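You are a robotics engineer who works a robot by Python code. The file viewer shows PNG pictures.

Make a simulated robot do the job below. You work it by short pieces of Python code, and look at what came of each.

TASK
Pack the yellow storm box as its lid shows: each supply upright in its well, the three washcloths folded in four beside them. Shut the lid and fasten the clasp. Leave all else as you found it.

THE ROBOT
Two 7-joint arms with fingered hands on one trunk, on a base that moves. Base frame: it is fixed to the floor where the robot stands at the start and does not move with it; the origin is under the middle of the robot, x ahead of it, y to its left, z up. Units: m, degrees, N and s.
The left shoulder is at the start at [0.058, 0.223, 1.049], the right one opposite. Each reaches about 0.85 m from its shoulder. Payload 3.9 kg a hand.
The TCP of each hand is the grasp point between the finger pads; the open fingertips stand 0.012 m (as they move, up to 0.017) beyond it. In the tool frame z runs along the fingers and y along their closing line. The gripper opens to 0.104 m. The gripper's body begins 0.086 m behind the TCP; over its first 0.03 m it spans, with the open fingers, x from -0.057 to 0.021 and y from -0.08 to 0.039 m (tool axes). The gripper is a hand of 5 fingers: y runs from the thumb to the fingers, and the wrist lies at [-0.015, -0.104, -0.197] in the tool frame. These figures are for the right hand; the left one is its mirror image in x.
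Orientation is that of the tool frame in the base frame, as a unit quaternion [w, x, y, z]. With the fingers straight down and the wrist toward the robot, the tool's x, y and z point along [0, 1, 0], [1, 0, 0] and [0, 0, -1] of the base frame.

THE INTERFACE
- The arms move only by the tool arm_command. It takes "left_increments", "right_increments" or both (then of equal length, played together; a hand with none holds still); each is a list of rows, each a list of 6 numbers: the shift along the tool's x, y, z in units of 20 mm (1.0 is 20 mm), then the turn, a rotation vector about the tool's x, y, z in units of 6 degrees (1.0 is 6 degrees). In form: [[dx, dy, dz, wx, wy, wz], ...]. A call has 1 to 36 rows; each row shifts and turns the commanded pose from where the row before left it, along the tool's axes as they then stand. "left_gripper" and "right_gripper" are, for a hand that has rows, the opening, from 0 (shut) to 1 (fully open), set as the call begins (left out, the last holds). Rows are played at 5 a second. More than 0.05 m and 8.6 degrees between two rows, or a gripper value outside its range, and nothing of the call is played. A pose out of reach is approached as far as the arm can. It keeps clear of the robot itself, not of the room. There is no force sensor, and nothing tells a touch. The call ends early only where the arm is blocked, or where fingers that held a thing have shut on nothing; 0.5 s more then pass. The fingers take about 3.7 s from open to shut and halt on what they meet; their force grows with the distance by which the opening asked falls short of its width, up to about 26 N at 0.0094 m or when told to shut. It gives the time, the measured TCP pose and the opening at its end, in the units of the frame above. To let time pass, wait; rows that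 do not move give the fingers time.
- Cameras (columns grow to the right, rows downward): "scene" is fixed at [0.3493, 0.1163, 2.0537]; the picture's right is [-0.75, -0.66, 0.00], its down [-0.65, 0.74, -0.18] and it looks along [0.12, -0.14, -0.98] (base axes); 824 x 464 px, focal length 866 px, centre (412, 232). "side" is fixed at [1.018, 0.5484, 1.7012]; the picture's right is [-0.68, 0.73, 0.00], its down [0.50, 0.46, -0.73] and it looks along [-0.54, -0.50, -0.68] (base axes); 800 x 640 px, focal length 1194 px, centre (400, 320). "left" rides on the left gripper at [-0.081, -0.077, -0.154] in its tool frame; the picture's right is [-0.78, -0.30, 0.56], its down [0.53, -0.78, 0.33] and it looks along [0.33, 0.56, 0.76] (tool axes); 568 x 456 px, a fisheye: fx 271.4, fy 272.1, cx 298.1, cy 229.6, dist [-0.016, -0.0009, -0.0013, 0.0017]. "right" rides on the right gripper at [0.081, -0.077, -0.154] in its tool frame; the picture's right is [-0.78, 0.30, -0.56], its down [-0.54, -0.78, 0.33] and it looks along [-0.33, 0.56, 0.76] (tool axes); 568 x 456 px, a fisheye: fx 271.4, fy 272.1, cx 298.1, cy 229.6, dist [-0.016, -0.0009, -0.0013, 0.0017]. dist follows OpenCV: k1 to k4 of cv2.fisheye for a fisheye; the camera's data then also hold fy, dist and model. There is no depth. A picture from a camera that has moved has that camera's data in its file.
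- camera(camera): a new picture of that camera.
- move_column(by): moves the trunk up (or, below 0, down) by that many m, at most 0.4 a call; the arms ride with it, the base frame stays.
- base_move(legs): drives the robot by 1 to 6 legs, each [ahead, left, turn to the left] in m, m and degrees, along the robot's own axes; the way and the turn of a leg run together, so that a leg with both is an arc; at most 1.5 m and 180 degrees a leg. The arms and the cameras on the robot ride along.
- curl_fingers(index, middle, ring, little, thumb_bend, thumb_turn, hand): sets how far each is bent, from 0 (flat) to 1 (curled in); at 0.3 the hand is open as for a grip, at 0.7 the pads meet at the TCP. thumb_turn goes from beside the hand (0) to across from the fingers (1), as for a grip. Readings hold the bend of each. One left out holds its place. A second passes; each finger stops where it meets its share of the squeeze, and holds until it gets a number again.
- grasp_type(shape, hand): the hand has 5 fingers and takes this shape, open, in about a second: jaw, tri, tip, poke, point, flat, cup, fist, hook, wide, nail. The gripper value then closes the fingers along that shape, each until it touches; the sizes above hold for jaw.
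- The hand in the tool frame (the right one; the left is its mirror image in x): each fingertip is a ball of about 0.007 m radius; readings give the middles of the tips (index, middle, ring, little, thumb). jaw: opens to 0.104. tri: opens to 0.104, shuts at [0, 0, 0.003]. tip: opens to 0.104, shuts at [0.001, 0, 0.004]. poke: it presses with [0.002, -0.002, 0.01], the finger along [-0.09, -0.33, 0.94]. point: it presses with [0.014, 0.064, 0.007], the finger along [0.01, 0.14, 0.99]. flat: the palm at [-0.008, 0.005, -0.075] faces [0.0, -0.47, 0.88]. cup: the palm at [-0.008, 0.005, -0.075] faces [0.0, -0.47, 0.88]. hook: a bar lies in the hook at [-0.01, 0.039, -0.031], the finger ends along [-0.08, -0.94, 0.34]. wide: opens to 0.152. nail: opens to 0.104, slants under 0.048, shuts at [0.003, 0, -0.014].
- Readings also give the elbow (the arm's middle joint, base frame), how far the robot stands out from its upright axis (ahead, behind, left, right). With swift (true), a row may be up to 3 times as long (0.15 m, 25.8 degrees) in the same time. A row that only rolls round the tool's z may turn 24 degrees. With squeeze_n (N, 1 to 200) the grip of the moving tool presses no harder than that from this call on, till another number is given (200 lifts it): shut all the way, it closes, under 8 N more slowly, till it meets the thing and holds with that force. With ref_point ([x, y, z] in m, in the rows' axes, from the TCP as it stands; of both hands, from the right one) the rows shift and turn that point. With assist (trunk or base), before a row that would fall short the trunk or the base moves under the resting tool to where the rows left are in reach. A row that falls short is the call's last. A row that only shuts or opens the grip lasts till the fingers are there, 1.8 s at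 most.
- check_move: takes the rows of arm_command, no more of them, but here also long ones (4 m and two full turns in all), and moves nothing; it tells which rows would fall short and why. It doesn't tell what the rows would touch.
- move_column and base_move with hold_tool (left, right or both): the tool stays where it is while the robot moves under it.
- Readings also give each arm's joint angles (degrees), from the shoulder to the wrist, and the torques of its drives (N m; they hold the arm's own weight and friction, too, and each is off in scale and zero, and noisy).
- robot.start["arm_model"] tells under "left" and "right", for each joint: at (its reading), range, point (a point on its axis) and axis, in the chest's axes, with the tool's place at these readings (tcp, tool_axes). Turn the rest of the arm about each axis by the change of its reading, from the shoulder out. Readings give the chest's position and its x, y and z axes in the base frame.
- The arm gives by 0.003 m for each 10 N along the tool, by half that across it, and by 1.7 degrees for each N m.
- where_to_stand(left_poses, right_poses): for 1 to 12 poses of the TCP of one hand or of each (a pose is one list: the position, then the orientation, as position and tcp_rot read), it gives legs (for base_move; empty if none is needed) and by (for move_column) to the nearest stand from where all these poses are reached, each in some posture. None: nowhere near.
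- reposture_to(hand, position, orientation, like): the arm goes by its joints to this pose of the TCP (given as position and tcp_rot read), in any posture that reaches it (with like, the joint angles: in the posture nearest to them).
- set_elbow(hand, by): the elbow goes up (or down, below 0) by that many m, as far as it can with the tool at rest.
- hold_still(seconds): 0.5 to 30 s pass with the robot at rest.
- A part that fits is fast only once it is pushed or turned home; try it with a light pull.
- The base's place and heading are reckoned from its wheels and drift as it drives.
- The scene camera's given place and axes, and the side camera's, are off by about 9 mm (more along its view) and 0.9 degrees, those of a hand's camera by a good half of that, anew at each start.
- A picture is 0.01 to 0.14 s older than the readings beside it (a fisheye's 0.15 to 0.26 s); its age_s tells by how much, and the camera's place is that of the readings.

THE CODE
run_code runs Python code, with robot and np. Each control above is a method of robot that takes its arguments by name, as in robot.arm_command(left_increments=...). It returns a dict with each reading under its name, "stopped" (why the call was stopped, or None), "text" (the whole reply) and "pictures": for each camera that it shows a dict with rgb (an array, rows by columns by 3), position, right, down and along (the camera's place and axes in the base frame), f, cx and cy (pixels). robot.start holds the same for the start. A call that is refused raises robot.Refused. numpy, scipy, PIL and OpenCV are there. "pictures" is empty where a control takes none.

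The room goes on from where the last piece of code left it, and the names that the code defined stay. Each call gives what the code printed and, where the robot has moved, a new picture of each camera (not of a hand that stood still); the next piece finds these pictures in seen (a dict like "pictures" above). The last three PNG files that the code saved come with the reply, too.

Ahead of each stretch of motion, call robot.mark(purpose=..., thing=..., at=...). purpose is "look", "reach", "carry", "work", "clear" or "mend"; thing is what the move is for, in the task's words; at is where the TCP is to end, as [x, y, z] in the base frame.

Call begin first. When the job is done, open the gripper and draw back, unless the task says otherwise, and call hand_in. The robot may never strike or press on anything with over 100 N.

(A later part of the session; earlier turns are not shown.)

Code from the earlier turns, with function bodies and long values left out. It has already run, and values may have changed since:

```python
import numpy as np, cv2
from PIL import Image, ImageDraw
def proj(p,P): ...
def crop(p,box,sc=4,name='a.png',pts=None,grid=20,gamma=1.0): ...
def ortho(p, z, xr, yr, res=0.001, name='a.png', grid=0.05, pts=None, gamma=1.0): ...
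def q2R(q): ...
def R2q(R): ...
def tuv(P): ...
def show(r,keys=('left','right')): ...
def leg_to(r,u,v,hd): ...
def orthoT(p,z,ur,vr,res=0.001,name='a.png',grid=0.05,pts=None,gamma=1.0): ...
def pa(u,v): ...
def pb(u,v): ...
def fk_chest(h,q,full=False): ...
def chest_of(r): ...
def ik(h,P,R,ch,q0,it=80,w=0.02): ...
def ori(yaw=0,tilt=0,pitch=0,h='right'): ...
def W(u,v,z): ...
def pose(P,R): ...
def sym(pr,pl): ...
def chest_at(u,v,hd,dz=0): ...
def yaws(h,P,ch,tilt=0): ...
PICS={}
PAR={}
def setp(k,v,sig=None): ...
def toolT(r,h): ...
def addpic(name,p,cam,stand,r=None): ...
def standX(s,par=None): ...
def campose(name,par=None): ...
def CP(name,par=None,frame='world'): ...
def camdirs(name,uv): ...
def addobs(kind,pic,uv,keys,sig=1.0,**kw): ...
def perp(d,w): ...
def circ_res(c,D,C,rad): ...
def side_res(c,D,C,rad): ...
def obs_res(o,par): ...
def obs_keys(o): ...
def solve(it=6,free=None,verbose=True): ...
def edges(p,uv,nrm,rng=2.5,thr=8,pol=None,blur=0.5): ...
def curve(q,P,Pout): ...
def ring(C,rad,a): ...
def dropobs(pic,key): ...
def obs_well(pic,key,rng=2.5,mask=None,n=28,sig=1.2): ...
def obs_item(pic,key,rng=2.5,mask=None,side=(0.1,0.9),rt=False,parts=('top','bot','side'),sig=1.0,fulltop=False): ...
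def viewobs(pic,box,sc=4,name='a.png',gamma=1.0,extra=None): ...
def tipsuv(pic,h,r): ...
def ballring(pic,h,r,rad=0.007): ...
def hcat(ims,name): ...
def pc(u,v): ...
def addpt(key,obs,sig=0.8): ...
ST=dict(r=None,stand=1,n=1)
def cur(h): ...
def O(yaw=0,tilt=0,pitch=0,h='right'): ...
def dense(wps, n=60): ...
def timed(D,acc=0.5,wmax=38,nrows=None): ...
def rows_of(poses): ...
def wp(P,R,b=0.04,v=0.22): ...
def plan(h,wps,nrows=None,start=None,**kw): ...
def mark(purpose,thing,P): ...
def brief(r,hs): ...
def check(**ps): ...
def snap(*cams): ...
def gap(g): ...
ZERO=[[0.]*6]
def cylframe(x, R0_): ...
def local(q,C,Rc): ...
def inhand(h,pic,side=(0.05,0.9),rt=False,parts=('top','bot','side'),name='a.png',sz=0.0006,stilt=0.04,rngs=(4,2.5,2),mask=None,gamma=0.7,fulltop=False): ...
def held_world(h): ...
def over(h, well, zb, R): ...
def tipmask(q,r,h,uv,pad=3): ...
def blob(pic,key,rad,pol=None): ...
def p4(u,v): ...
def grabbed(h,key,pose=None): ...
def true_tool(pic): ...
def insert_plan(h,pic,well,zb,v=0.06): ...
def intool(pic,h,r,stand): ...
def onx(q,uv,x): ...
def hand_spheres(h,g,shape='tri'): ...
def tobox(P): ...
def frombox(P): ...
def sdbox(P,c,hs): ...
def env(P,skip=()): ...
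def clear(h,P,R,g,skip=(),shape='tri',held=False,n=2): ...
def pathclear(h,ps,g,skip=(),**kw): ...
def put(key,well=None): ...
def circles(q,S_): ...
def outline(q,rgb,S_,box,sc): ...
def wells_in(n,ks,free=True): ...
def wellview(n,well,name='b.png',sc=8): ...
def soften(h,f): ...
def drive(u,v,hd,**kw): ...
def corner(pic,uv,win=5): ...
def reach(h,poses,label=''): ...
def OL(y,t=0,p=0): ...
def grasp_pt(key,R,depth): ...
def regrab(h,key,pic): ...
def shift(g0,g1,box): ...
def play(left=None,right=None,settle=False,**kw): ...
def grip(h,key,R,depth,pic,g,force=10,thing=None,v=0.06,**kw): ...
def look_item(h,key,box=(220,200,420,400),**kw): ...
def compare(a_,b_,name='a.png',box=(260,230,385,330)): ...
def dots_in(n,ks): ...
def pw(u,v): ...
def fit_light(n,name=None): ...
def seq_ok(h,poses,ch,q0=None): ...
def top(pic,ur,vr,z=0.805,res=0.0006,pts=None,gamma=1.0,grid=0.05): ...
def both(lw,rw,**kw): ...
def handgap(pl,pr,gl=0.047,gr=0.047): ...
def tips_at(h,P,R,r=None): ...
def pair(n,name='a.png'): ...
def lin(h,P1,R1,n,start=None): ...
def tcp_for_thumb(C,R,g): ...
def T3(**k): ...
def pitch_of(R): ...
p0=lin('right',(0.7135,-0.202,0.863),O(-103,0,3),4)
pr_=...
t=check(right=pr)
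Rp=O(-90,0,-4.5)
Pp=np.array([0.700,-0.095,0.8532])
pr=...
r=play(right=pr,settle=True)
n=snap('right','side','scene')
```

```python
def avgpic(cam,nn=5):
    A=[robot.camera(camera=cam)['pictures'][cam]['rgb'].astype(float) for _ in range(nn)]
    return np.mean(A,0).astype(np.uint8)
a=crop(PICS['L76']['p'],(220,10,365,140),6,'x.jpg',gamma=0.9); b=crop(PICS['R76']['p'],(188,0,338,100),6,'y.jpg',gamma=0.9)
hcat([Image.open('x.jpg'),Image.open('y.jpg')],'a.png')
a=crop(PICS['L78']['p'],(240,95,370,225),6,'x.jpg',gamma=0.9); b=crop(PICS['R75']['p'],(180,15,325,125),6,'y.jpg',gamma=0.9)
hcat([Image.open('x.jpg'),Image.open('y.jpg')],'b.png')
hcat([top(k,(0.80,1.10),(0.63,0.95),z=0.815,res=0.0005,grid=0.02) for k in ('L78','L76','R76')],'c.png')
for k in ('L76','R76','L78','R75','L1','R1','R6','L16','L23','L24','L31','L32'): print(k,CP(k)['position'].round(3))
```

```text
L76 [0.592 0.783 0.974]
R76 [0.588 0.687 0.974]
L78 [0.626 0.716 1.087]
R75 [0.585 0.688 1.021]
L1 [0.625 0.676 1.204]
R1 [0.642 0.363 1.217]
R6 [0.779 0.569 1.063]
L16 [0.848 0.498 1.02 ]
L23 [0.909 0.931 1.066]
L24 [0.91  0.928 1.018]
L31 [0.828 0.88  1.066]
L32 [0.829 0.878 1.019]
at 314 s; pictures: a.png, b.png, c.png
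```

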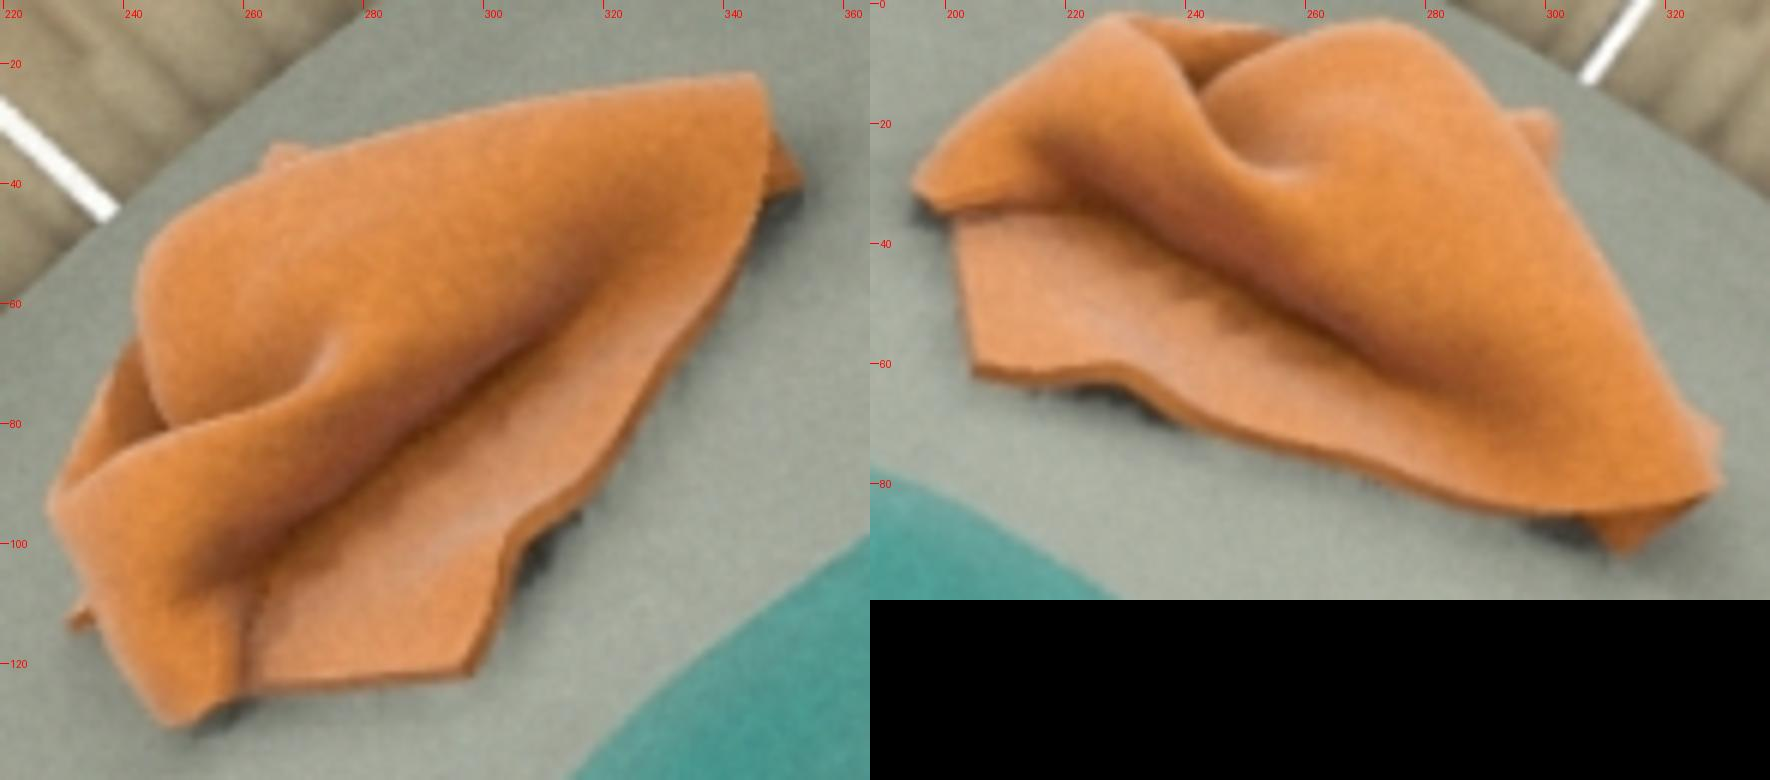

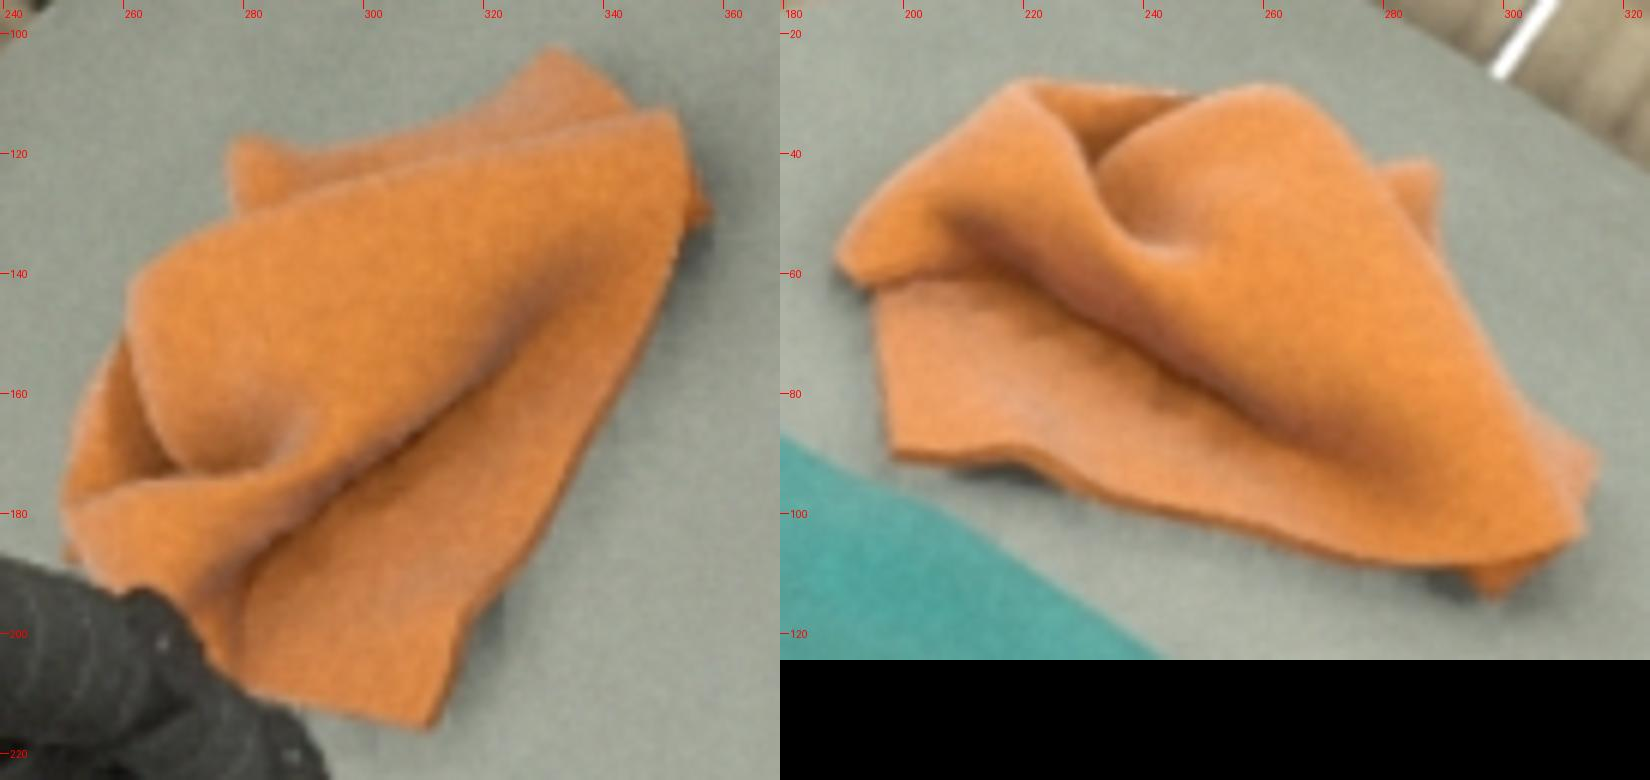

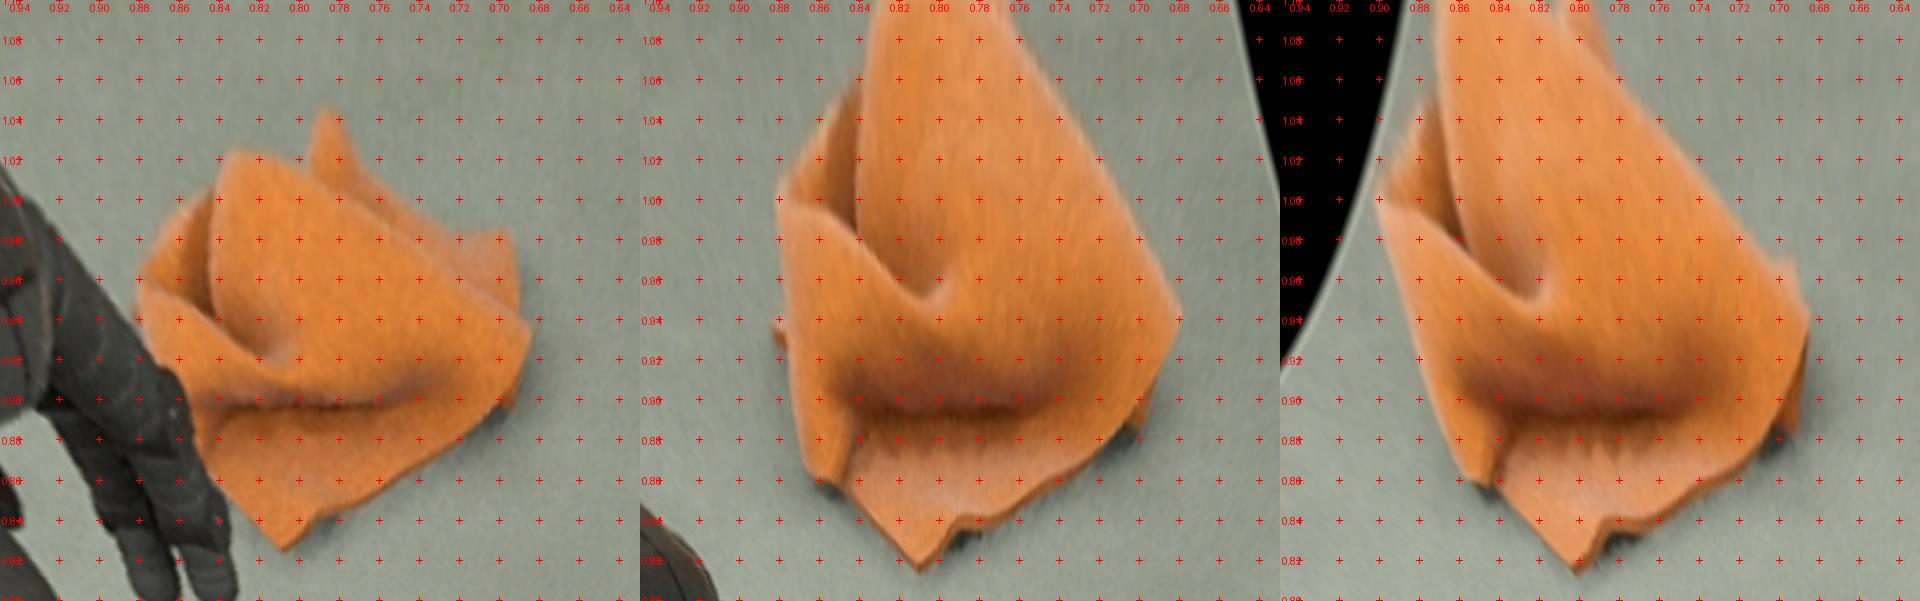

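```python
def autocrop(k,sc=None,pad=8,size=620,f='x.jpg'):
    rgb=PICS[k]['p']['rgb'].astype(float); q=CP(k)
    X=np.array([[0.935+0.125*np.cos(a),0.79+0.125*np.sin(a),z] for a in np.linspace(0,6.28,24) for z in (0.80,0.86)])
    uv=np.array([proj(q,x) for x in X]).reshape(-1,2); x0,y0=np.maximum(uv.min(0)-pad,0).astype(int); x1,y1=np.minimum(uv.max(0)+pad,[568,456]).astype(int)
    s=size/max(x1-x0,y1-y0); crop(PICS[k]['p'],(x0,y0,x1,y1),s,f,gamma=0.9); return Image.open(f).copy()
hcat([autocrop(k) for k in ('L1','R6','L16')],'a.png')
hcat([autocrop(k) for k in ('L23','L31','L32')],'b.png')
hcat([top(k,(0.80,1.10),(0.63,0.95),z=0.81,res=0.0005,grid=0.02) for k in ('L1','R6','L31')],'c.png')
```

```text
at 314 s; pictures: a.png, b.png, c.png
```

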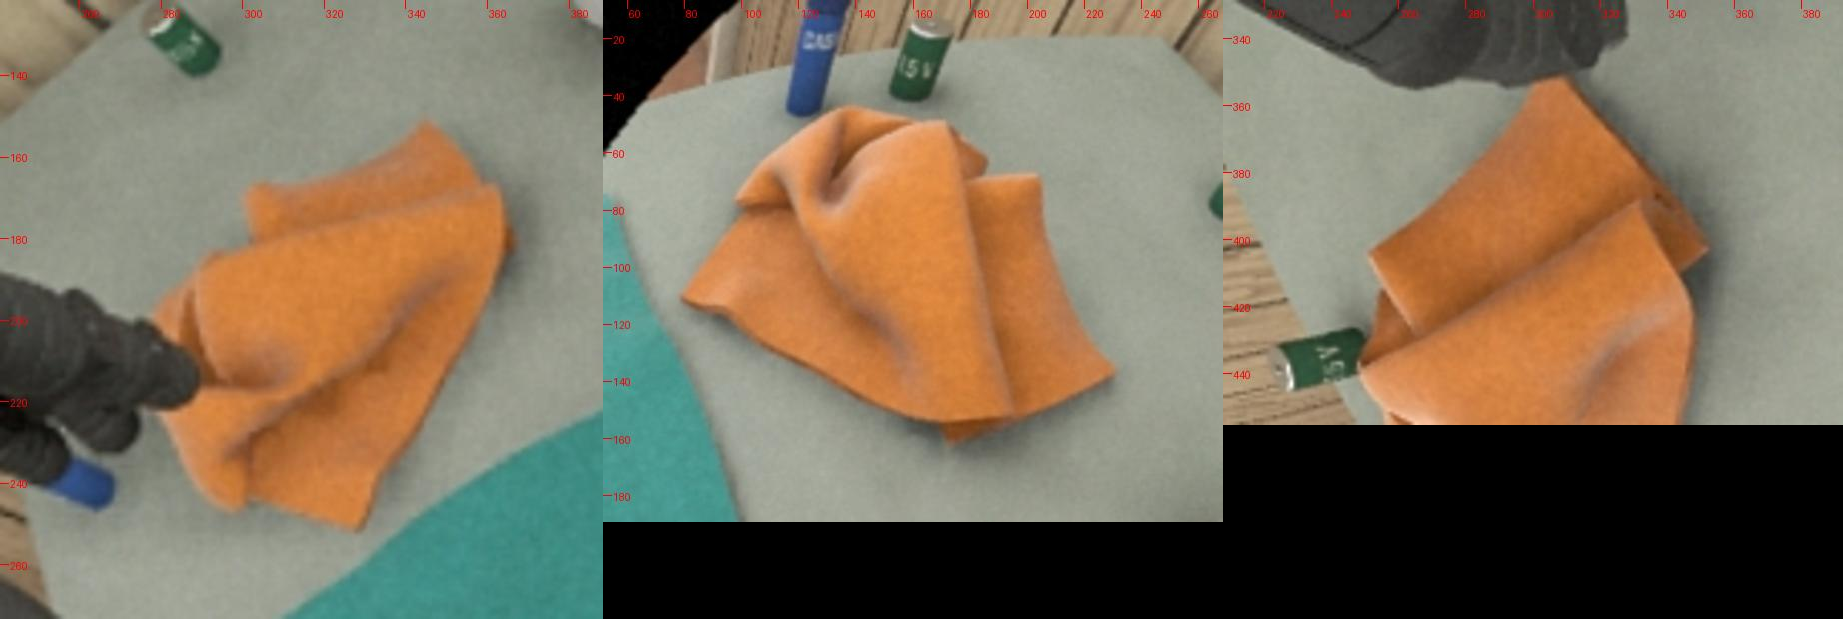

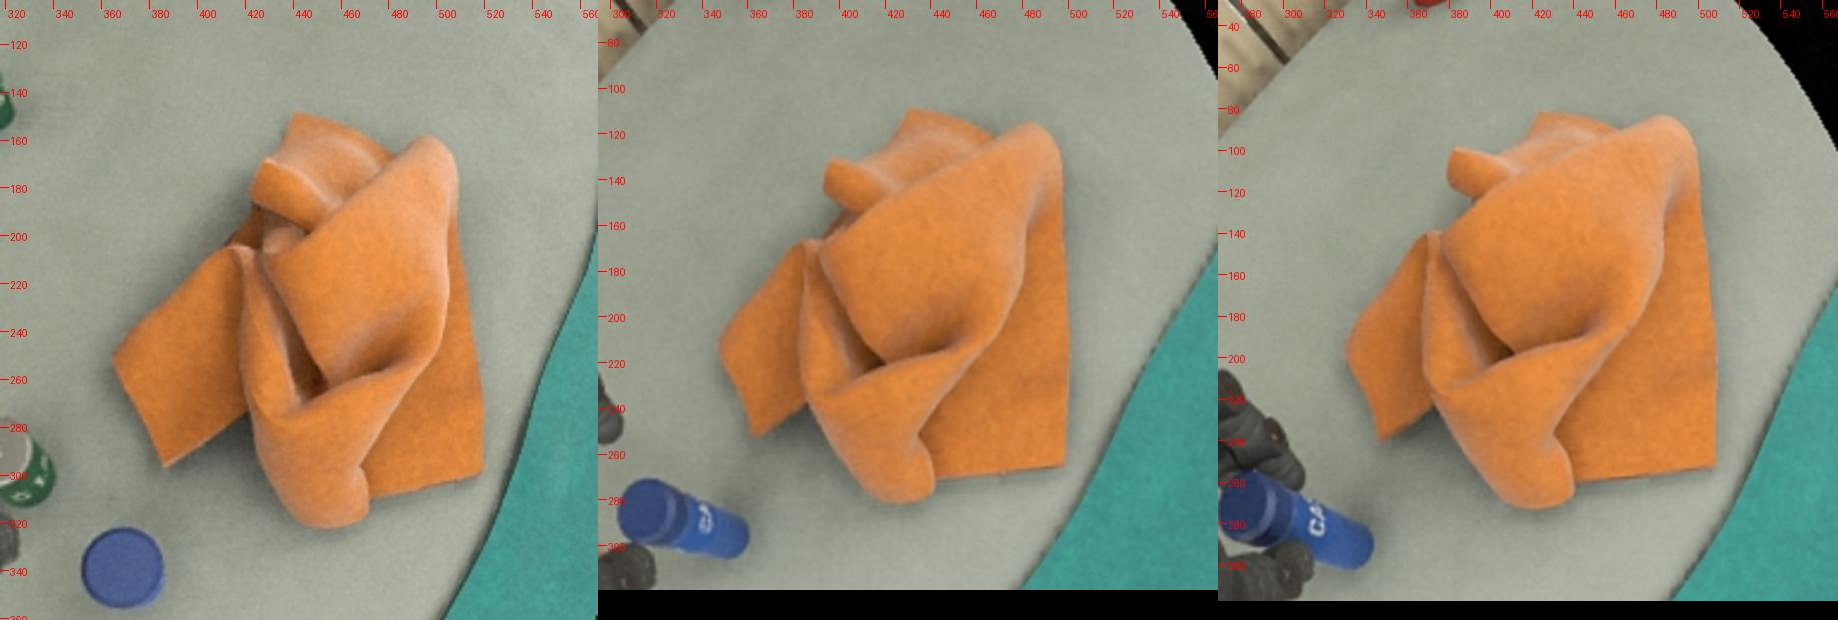

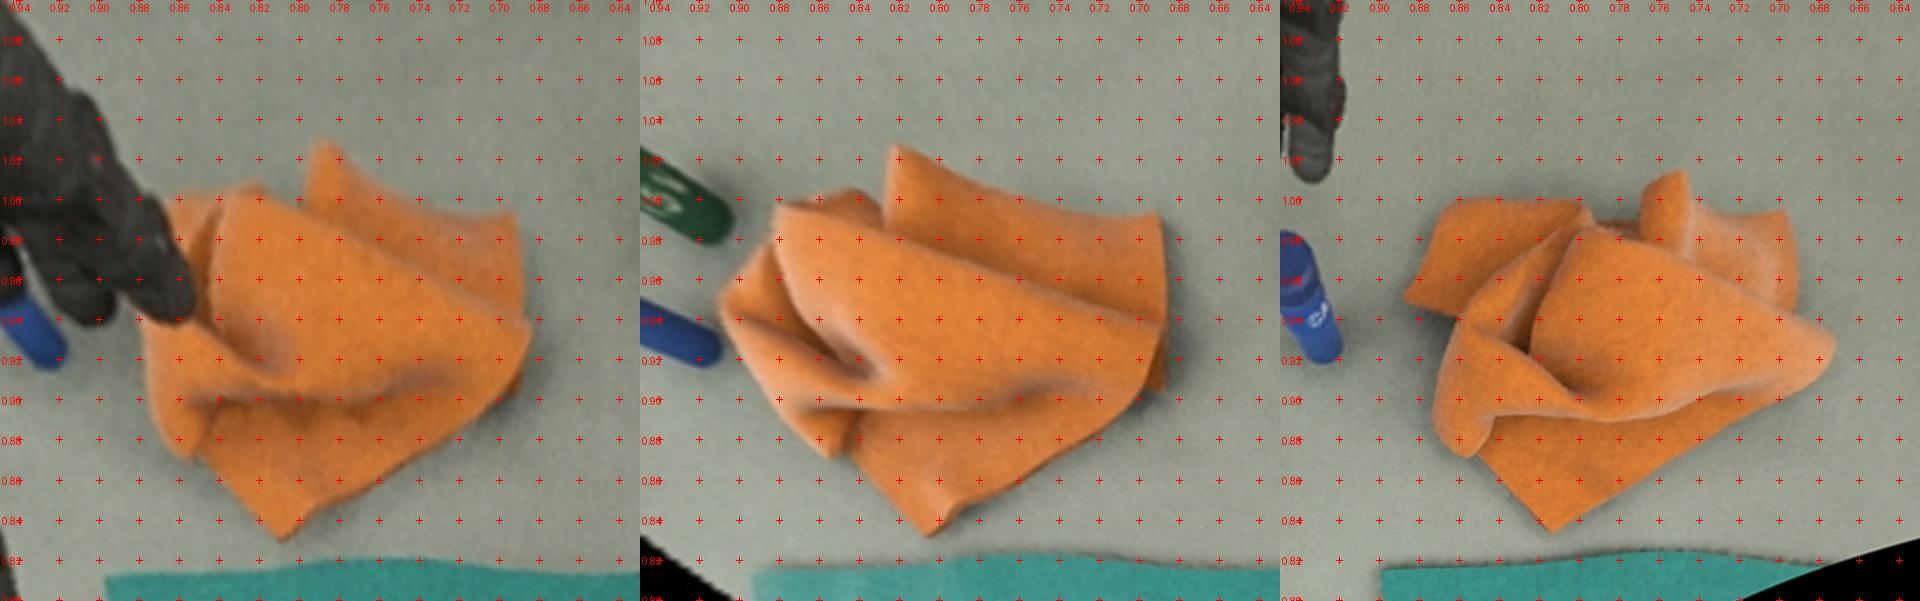

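```python
for (bu,bv) in ((0.29,0.62),(0.27,0.62),(0.30,0.60)):
    ch=chest_at(bu,bv,0)
    print(bu,bv,'R',seq_ok('right',[((bu+0.55,bv-0.08,0.985),O(0)),((0.972,0.716,0.87),O(40)),((0.972,0.716,0.812),O(40)),((0.97,0.66,1.0),O(20)),((1.0,bv-0.125,1.11),O(0,0,15)),((bu+0.45,bv-0.125,0.82),O(0)),((bu+0.58,bv-0.125,0.812),O(0)),((bu+0.52,bv+0.03,0.815),O(-90))],ch,q0=ST['r']['right_joint angles']))
    print(bu,bv,'L',seq_ok('left',[((0.80,0.81,0.91),OL(0)),((0.858,0.81,0.812),OL(-8)),((0.79,0.865,0.86),OL(-8)),((0.85,0.87,1.0),OL(0)),((1.0,bv+0.125,1.11),OL(0,0,15)),((bu+0.45,bv+0.125,0.82),OL(0)),((bu+0.58,bv+0.125,0.812),OL(0))],ch,q0=ST['r']['left_joint angles']))
p0=lin('right',(0.699,-0.052,0.872),O(-90,0,-4.5),4)
pr_=plan('right',[wp((0.699,-0.054,0.915),O(-90,0,-2),0.02,0.12),wp((0.69,0.0,0.99),O(-80,0,0),0.05),wp((0.66,0.33,0.985),O(0,0,0),0)],start=p0[-1])
pr=p0+pr_[1:]; pl_=plan('left',[wp((0.79,0.81,0.915),OL(-5),0,0.1)]); pl=[pl_[0]]*(len(pr)-len(pl_))+pl_
t=check(left=pl,right=pr); pathclear('right',pr[:6],0.026); pathclear('right',pr[5:],0.034); pathclear('left',pl,0.047)
if 'fall short' not in t:
    mark('clear','teal washcloth',(0.66,0.33,0.985))
    r=play(left=pl,right=pr,left_gripper=gap(0.035),right_gripper=gap(0.035),settle=True)
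    n=snap('left','scene','side')
    hcat([top(k,(0.58,0.87),(-0.29,0.0),z=0.85,res=0.0005) for k in n[1:]],'a.png')
```

```text
0.29 0.62 R 39(e101,w75) 3!6(e45,w51) 3!5(e44,w45) 22(e49,w63) 38(e64,w62) 13(e130,w70) 27(e102,w56) 3(e56,w111)
0.29 0.62 L 24(e119,w79) 37(e106,w61) 22(e121,w65) 34(e102,w80) 42(e64,w72) 13(e130,w82) 41(e102,w69)
0.27 0.62 R 39(e101,w75) 3!16(e42,w49) 3!15(e40,w43) 15(e39,w63) 35(e57,w60) 13(e130,w69) 25(e102,w55) 3(e56,w111)
0.27 0.62 L 28(e115,w77) 42(e101,w60) 27(e116,w64) 35(e97,w79) 41(e57,w69) 13(e130,w82) 41(e102,w68)
0.3 0.6 R 39(e101,w75) 3!2(e43,w52) 3!1(e42,w46) 23(e49,w64) 38(e67,w63) 13(e130,w70) 27(e102,w56) 3(e56,w112)
0.3 0.6 L 22(e121,w78) 35(e108,w60) 21(e122,w64) 34(e104,w80) 41(e67,w73) 13(e130,w82) 41(e102,w69)
check: every row is in reach
left fingertips at the last pose, as now bent (base frame): [[0.647, 0.941, 0.911], [0.646, 0.959, 0.911], [0.607, 0.971, 0.971], [0.605, 0.983, 0.977], [0.585, 0.944, 0.912]]
right fingertips at the last pose, as now bent (base frame): [[0.582, 0.459, 0.983], [0.59, 0.442, 0.981], [0.583, 0.425, 1.051], [0.586, 0.413, 1.057], [0.577, 0.447, 0.983]]
clear mm (row): [(8.5, 'div', 4), (26.1, 'foam', 1), (28.9, 'bandage', 4), (48.6, 'floor', 1), (49.5, 'repel', 4)]
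clear mm (row): [(25.4, 'div', 1), (35.2, 'bandage', 1), (44.8, 'foam', 1), (50.6, 'leftw', 11), (52.7, 'repel', 1), (67.4, 'front', 2)]
clear mm (row): [(29.4, 'orange', 20), (103.0, 'table', 20), (430.1, 'wall', 20), (515.9, 'leftw', 1)]
t 318.7 stopped None chest z 1.058
 left [0.7903 0.8103 0.9141] y [ 0.997 -0.082  0.003] z [ 0.002 -0.003 -1.   ] gap 0.0350 J [103.6, 49.3, -84.0, 55.8, 86.0, -61.4, 2.0] elbow [0.38 0.85 1.07]
 right [0.6606 0.3298 0.9856] y [ 1.    -0.001 -0.002] z [-0.002 -0.001 -1.   ] gap 0.0350 J [127.7, 26.0, -102.2, 97.8, -100.7, 75.3, -105.9] elbow [0.42 0.04 1.19]
pics ['L85', 'sc85', 'sd85']
at 319 s; pictures: scene, right, left, side, a.png
```

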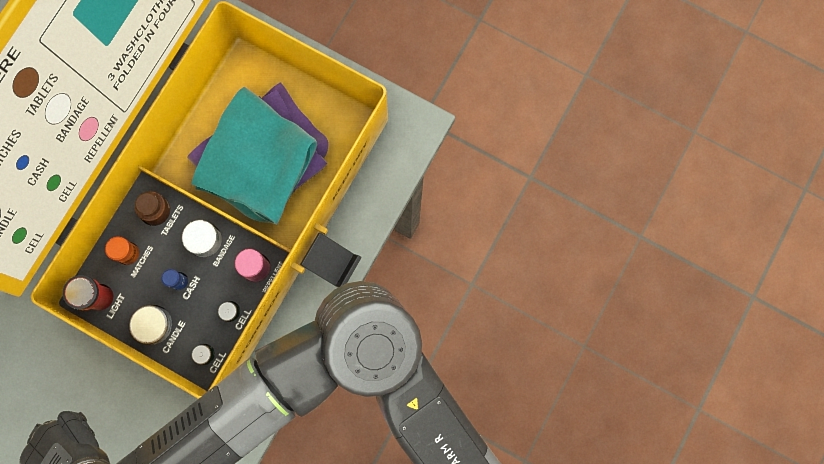

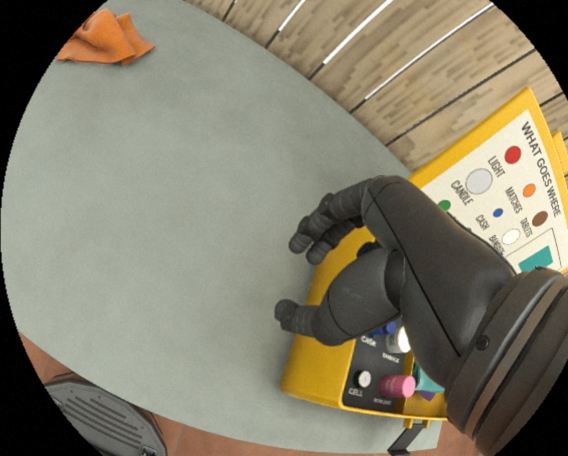

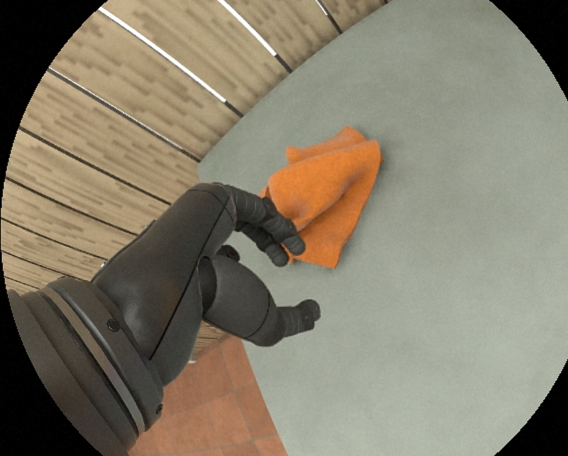

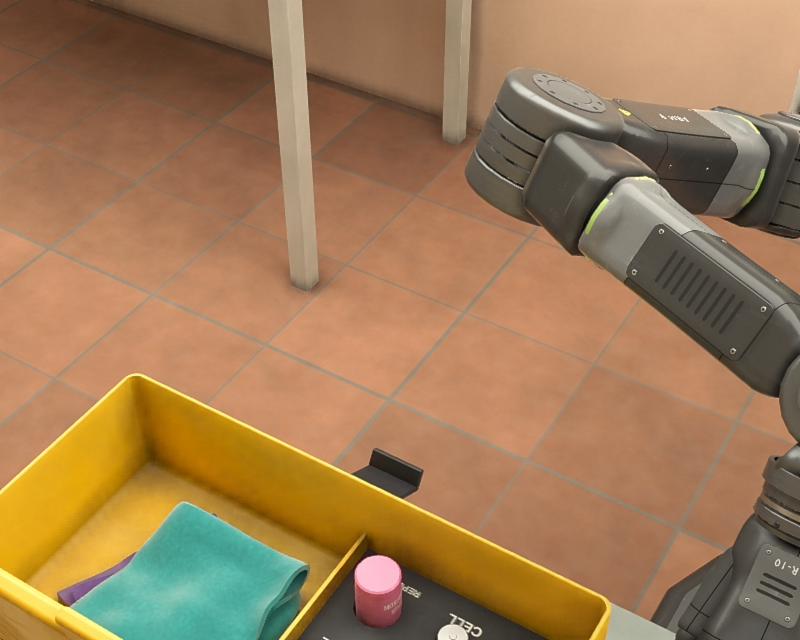

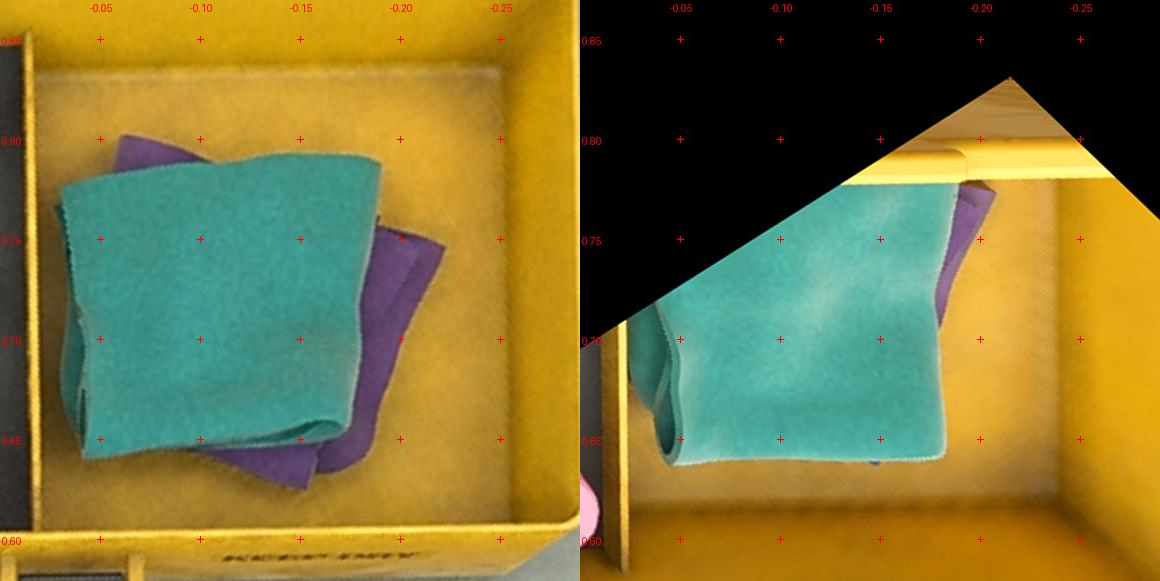

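```python
ch=chest_at(0.305,0.61,0)
for yw in (0,10,20,30): print(yw,seq_ok('right',[((0.865,0.555,0.985),O(0)),((0.972,0.716,0.87),O(yw)),((0.972,0.716,0.812),O(yw))],ch,q0=ST['r']['right_joint angles']))
mark('reach','orange washcloth',(0.79,0.81,0.915))
r=drive(0.305,0.61,0,hold_tool='left')
if not r['stopped']:
    ST['r']=robot.hold_still(seconds=0.5)
    n=snap('left','right'); pair(n,'c.png')
```

```text
0 39(e97,w75) 12(e46,w64) 11(e46,w60)
10 39(e97,w75) 15(e49,w59) 15(e48,w55)
20 39(e97,w75) 18(e50,w55) 17(e49,w50)
30 39(e97,w75) 19(e49,w52) 19(e49,w47)
leg [ 0.204  0.225 -0.019]
base uv [0.3057 0.6137] hd 0.09999999999999964
t 325.3 stopped None chest z 1.057
 left [0.7946 0.8095 0.9149] y [ 0.996 -0.092  0.003] z [ 0.002 -0.003 -1.   ] gap 0.0350 J [109.7, 58.0, -88.9, 124.5, 66.6, -77.3, 64.3] elbow [0.55 1.1  1.08]
 right [0.8691 0.5535 0.9861] y [ 1.    -0.003 -0.003] z [-0.003  0.    -1.   ] gap 0.0350 J [127.7, 26.0, -102.2, 97.7, -100.6, 75.3, -106.1] elbow [0.63 0.27 1.19]
pics ['L86', 'R86']
at 326 s; pictures: scene, right, left, side, c.png
```

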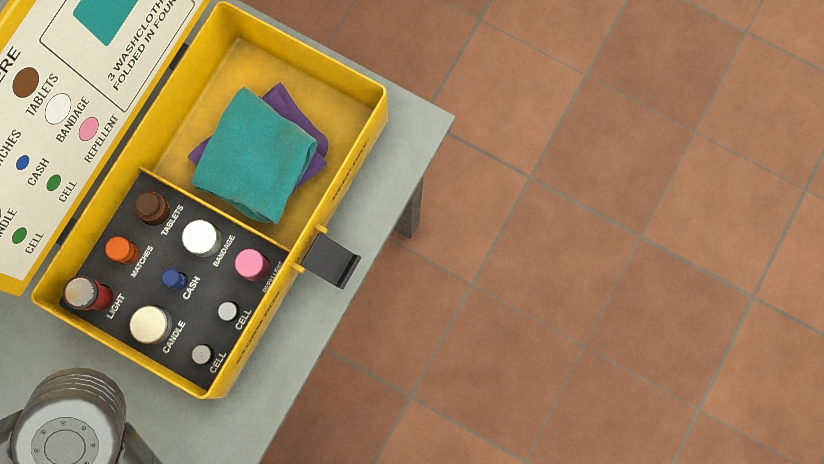

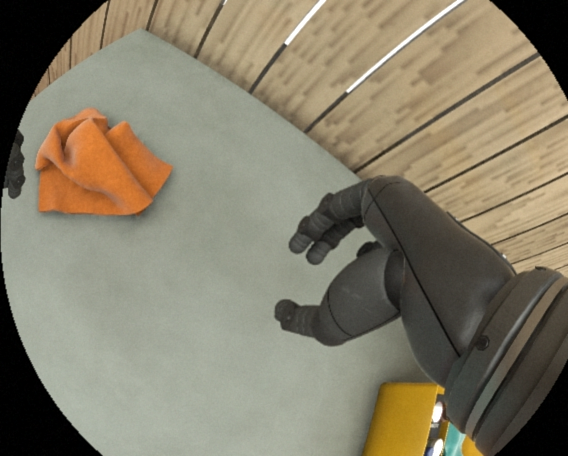

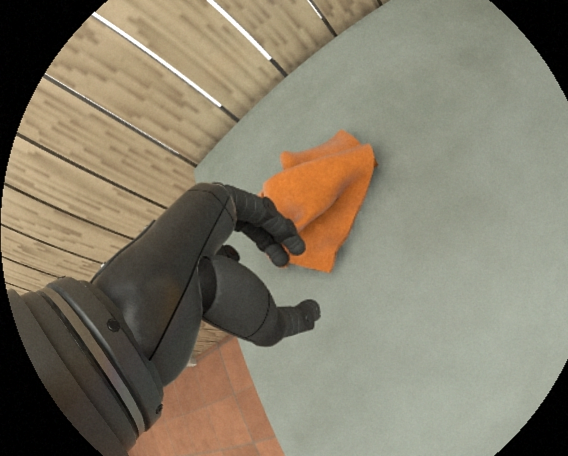

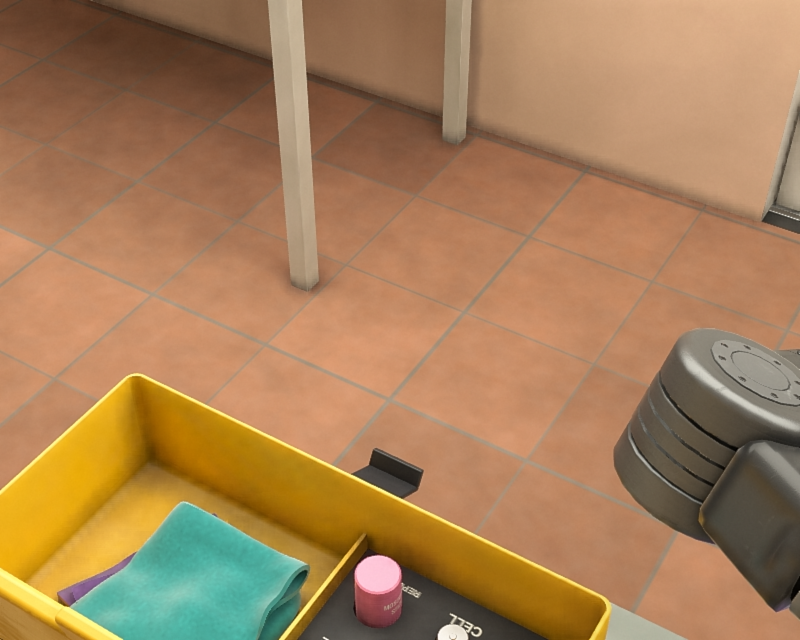

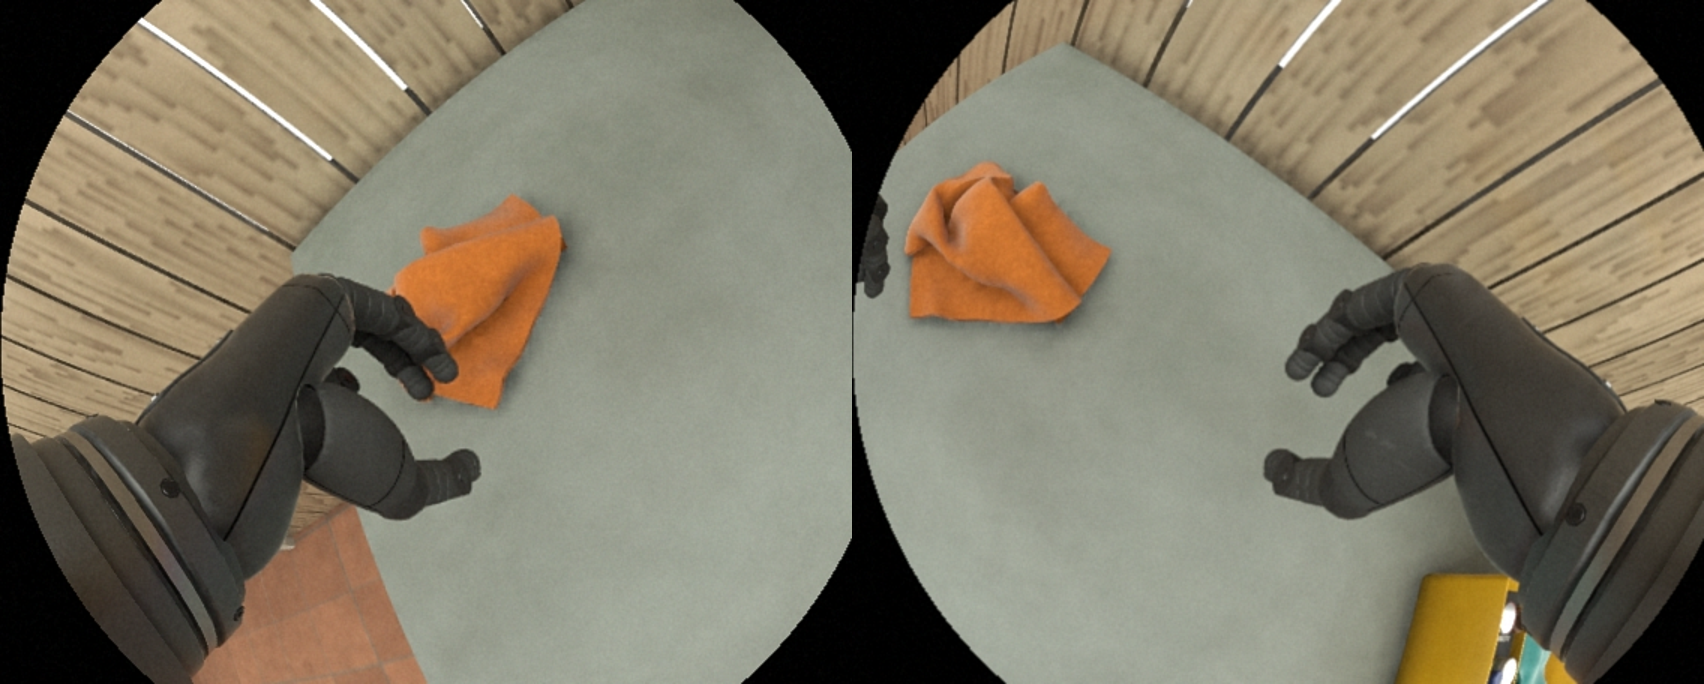

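```python
print('A',T3(L86=(330.5,271.5),R86=(39,211)),'B',T3(L86=(343.5,130),R86=(172.5,167)))
hcat([top(k,(0.80,1.10),(0.63,0.95),z=0.806,res=0.0005,grid=0.02) for k in ('L85','L86','R86')],'c.png')
```

```text
A (array([0.8359, 0.8185, 0.8063]), array([0.0008, 0.0008])) B (array([1.001 , 0.7017, 0.8025]), array([0.0021, 0.0021]))
at 326 s; pictures: c.png
```

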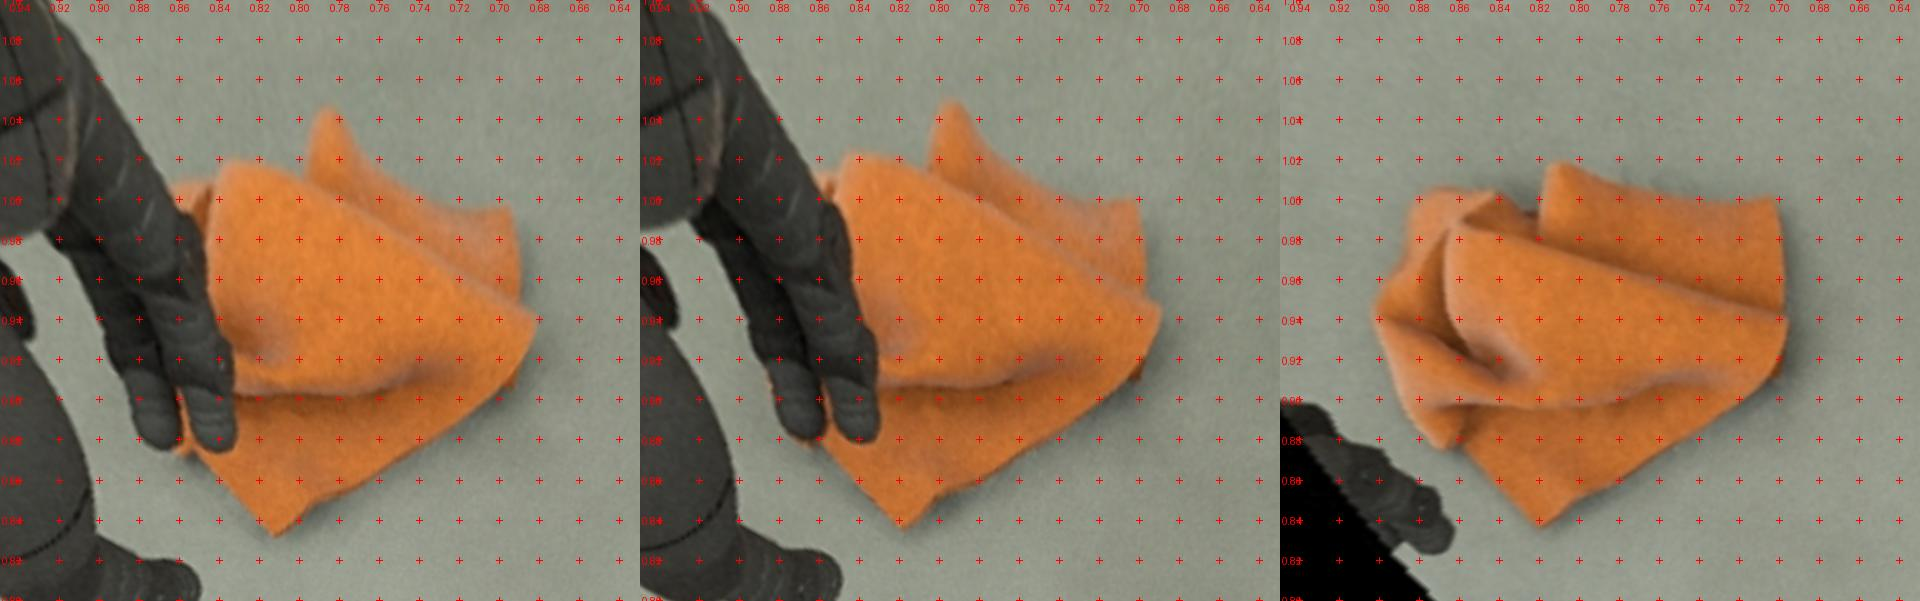

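```python
PAR['stand_4']=PAR['stand_4']+np.array([-0.004,-0.008,0]); print(PAR['stand_4'],cur('left')[0],T3(L86=(330.5,271.5),R86=(39,211)))
GA=np.array([0.8565,0.8075,0.8128])
pl=plan('left',[wp((0.845,0.809,0.86),OL(-8),0.03,0.14),wp(GA,OL(-8),0,0.08)])
pr=plan('right',[wp((0.95,0.585,0.93),O(20),0,0.14)],nrows=len(pl)-1)
t=check(left=pl,right=pr); handgap(pl,pr)
if 'fall short' not in t:
    mark('reach','orange washcloth',GA)
    r=play(left=pl,right=pr,left_gripper=gap(0.029),right_gripper=gap(0.032))
    mark('work','orange washcloth',GA)
    r=play(left=ZERO,left_gripper=0,settle=True); print(r['left_fingertips'])
    n=snap('left','right'); pair(n,'c.png')
```

```text
[-0.0016 -0.0092 -0.0032] [0.7907 0.8016 0.9146] (array([0.8319, 0.8105, 0.8063]), array([0.0008, 0.0008]))
check: every row is in reach
left fingertips at the last pose, as now bent (base frame): [[0.71, 0.959, 0.809], [0.708, 0.976, 0.809], [0.676, 0.99, 0.868], [0.675, 1.002, 0.875], [0.66, 0.965, 0.81]]
right fingertips at the last pose, as now bent (base frame): [[0.837, 0.785, 0.926], [0.846, 0.771, 0.926], [0.827, 0.74, 0.985], [0.832, 0.73, 0.992], [0.799, 0.753, 0.927]]
hand gap mm [102. 102. 104. 108. 116. 124. 129.]
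t 327.5 stopped None chest z 1.057
 left [0.8564 0.8073 0.8147] y [ 0.991 -0.135  0.007] z [ 0.007  0.    -1.   ] gap 0.0266 J [98.0, 53.3, -94.8, 110.6, 55.0, -62.2, 59.3] elbow [0.57 1.09 1.04]
 right [0.9498 0.5844 0.9302] y [ 0.94   0.34  -0.004] z [-0.004 -0.002 -1.   ] gap 0.0325 J [115.2, 18.5, -100.4, 75.3, -98.3, 59.3, -137.9] elbow [0.67 0.31 1.13]
t 329.7 stopped None chest z 1.057
 left [0.857  0.8069 0.8154] y [ 0.991 -0.135  0.007] z [ 0.007 -0.003 -1.   ] gap 0.0000 J [98.0, 53.3, -94.7, 110.5, 55.1, -62.3, 59.3] elbow [0.57 1.09 1.04]
[[-0.0104, 0.0074, 0.005], [0.009, 0.0062, 0.0048], [0.0249, -0.0068, -0.0614], [0.0359, -0.0069, -0.0668], [-0.0013, -0.0077, 0.0045]]
pics ['L87', 'R87']
at 330 s; pictures: scene, right, left, side, c.png
```

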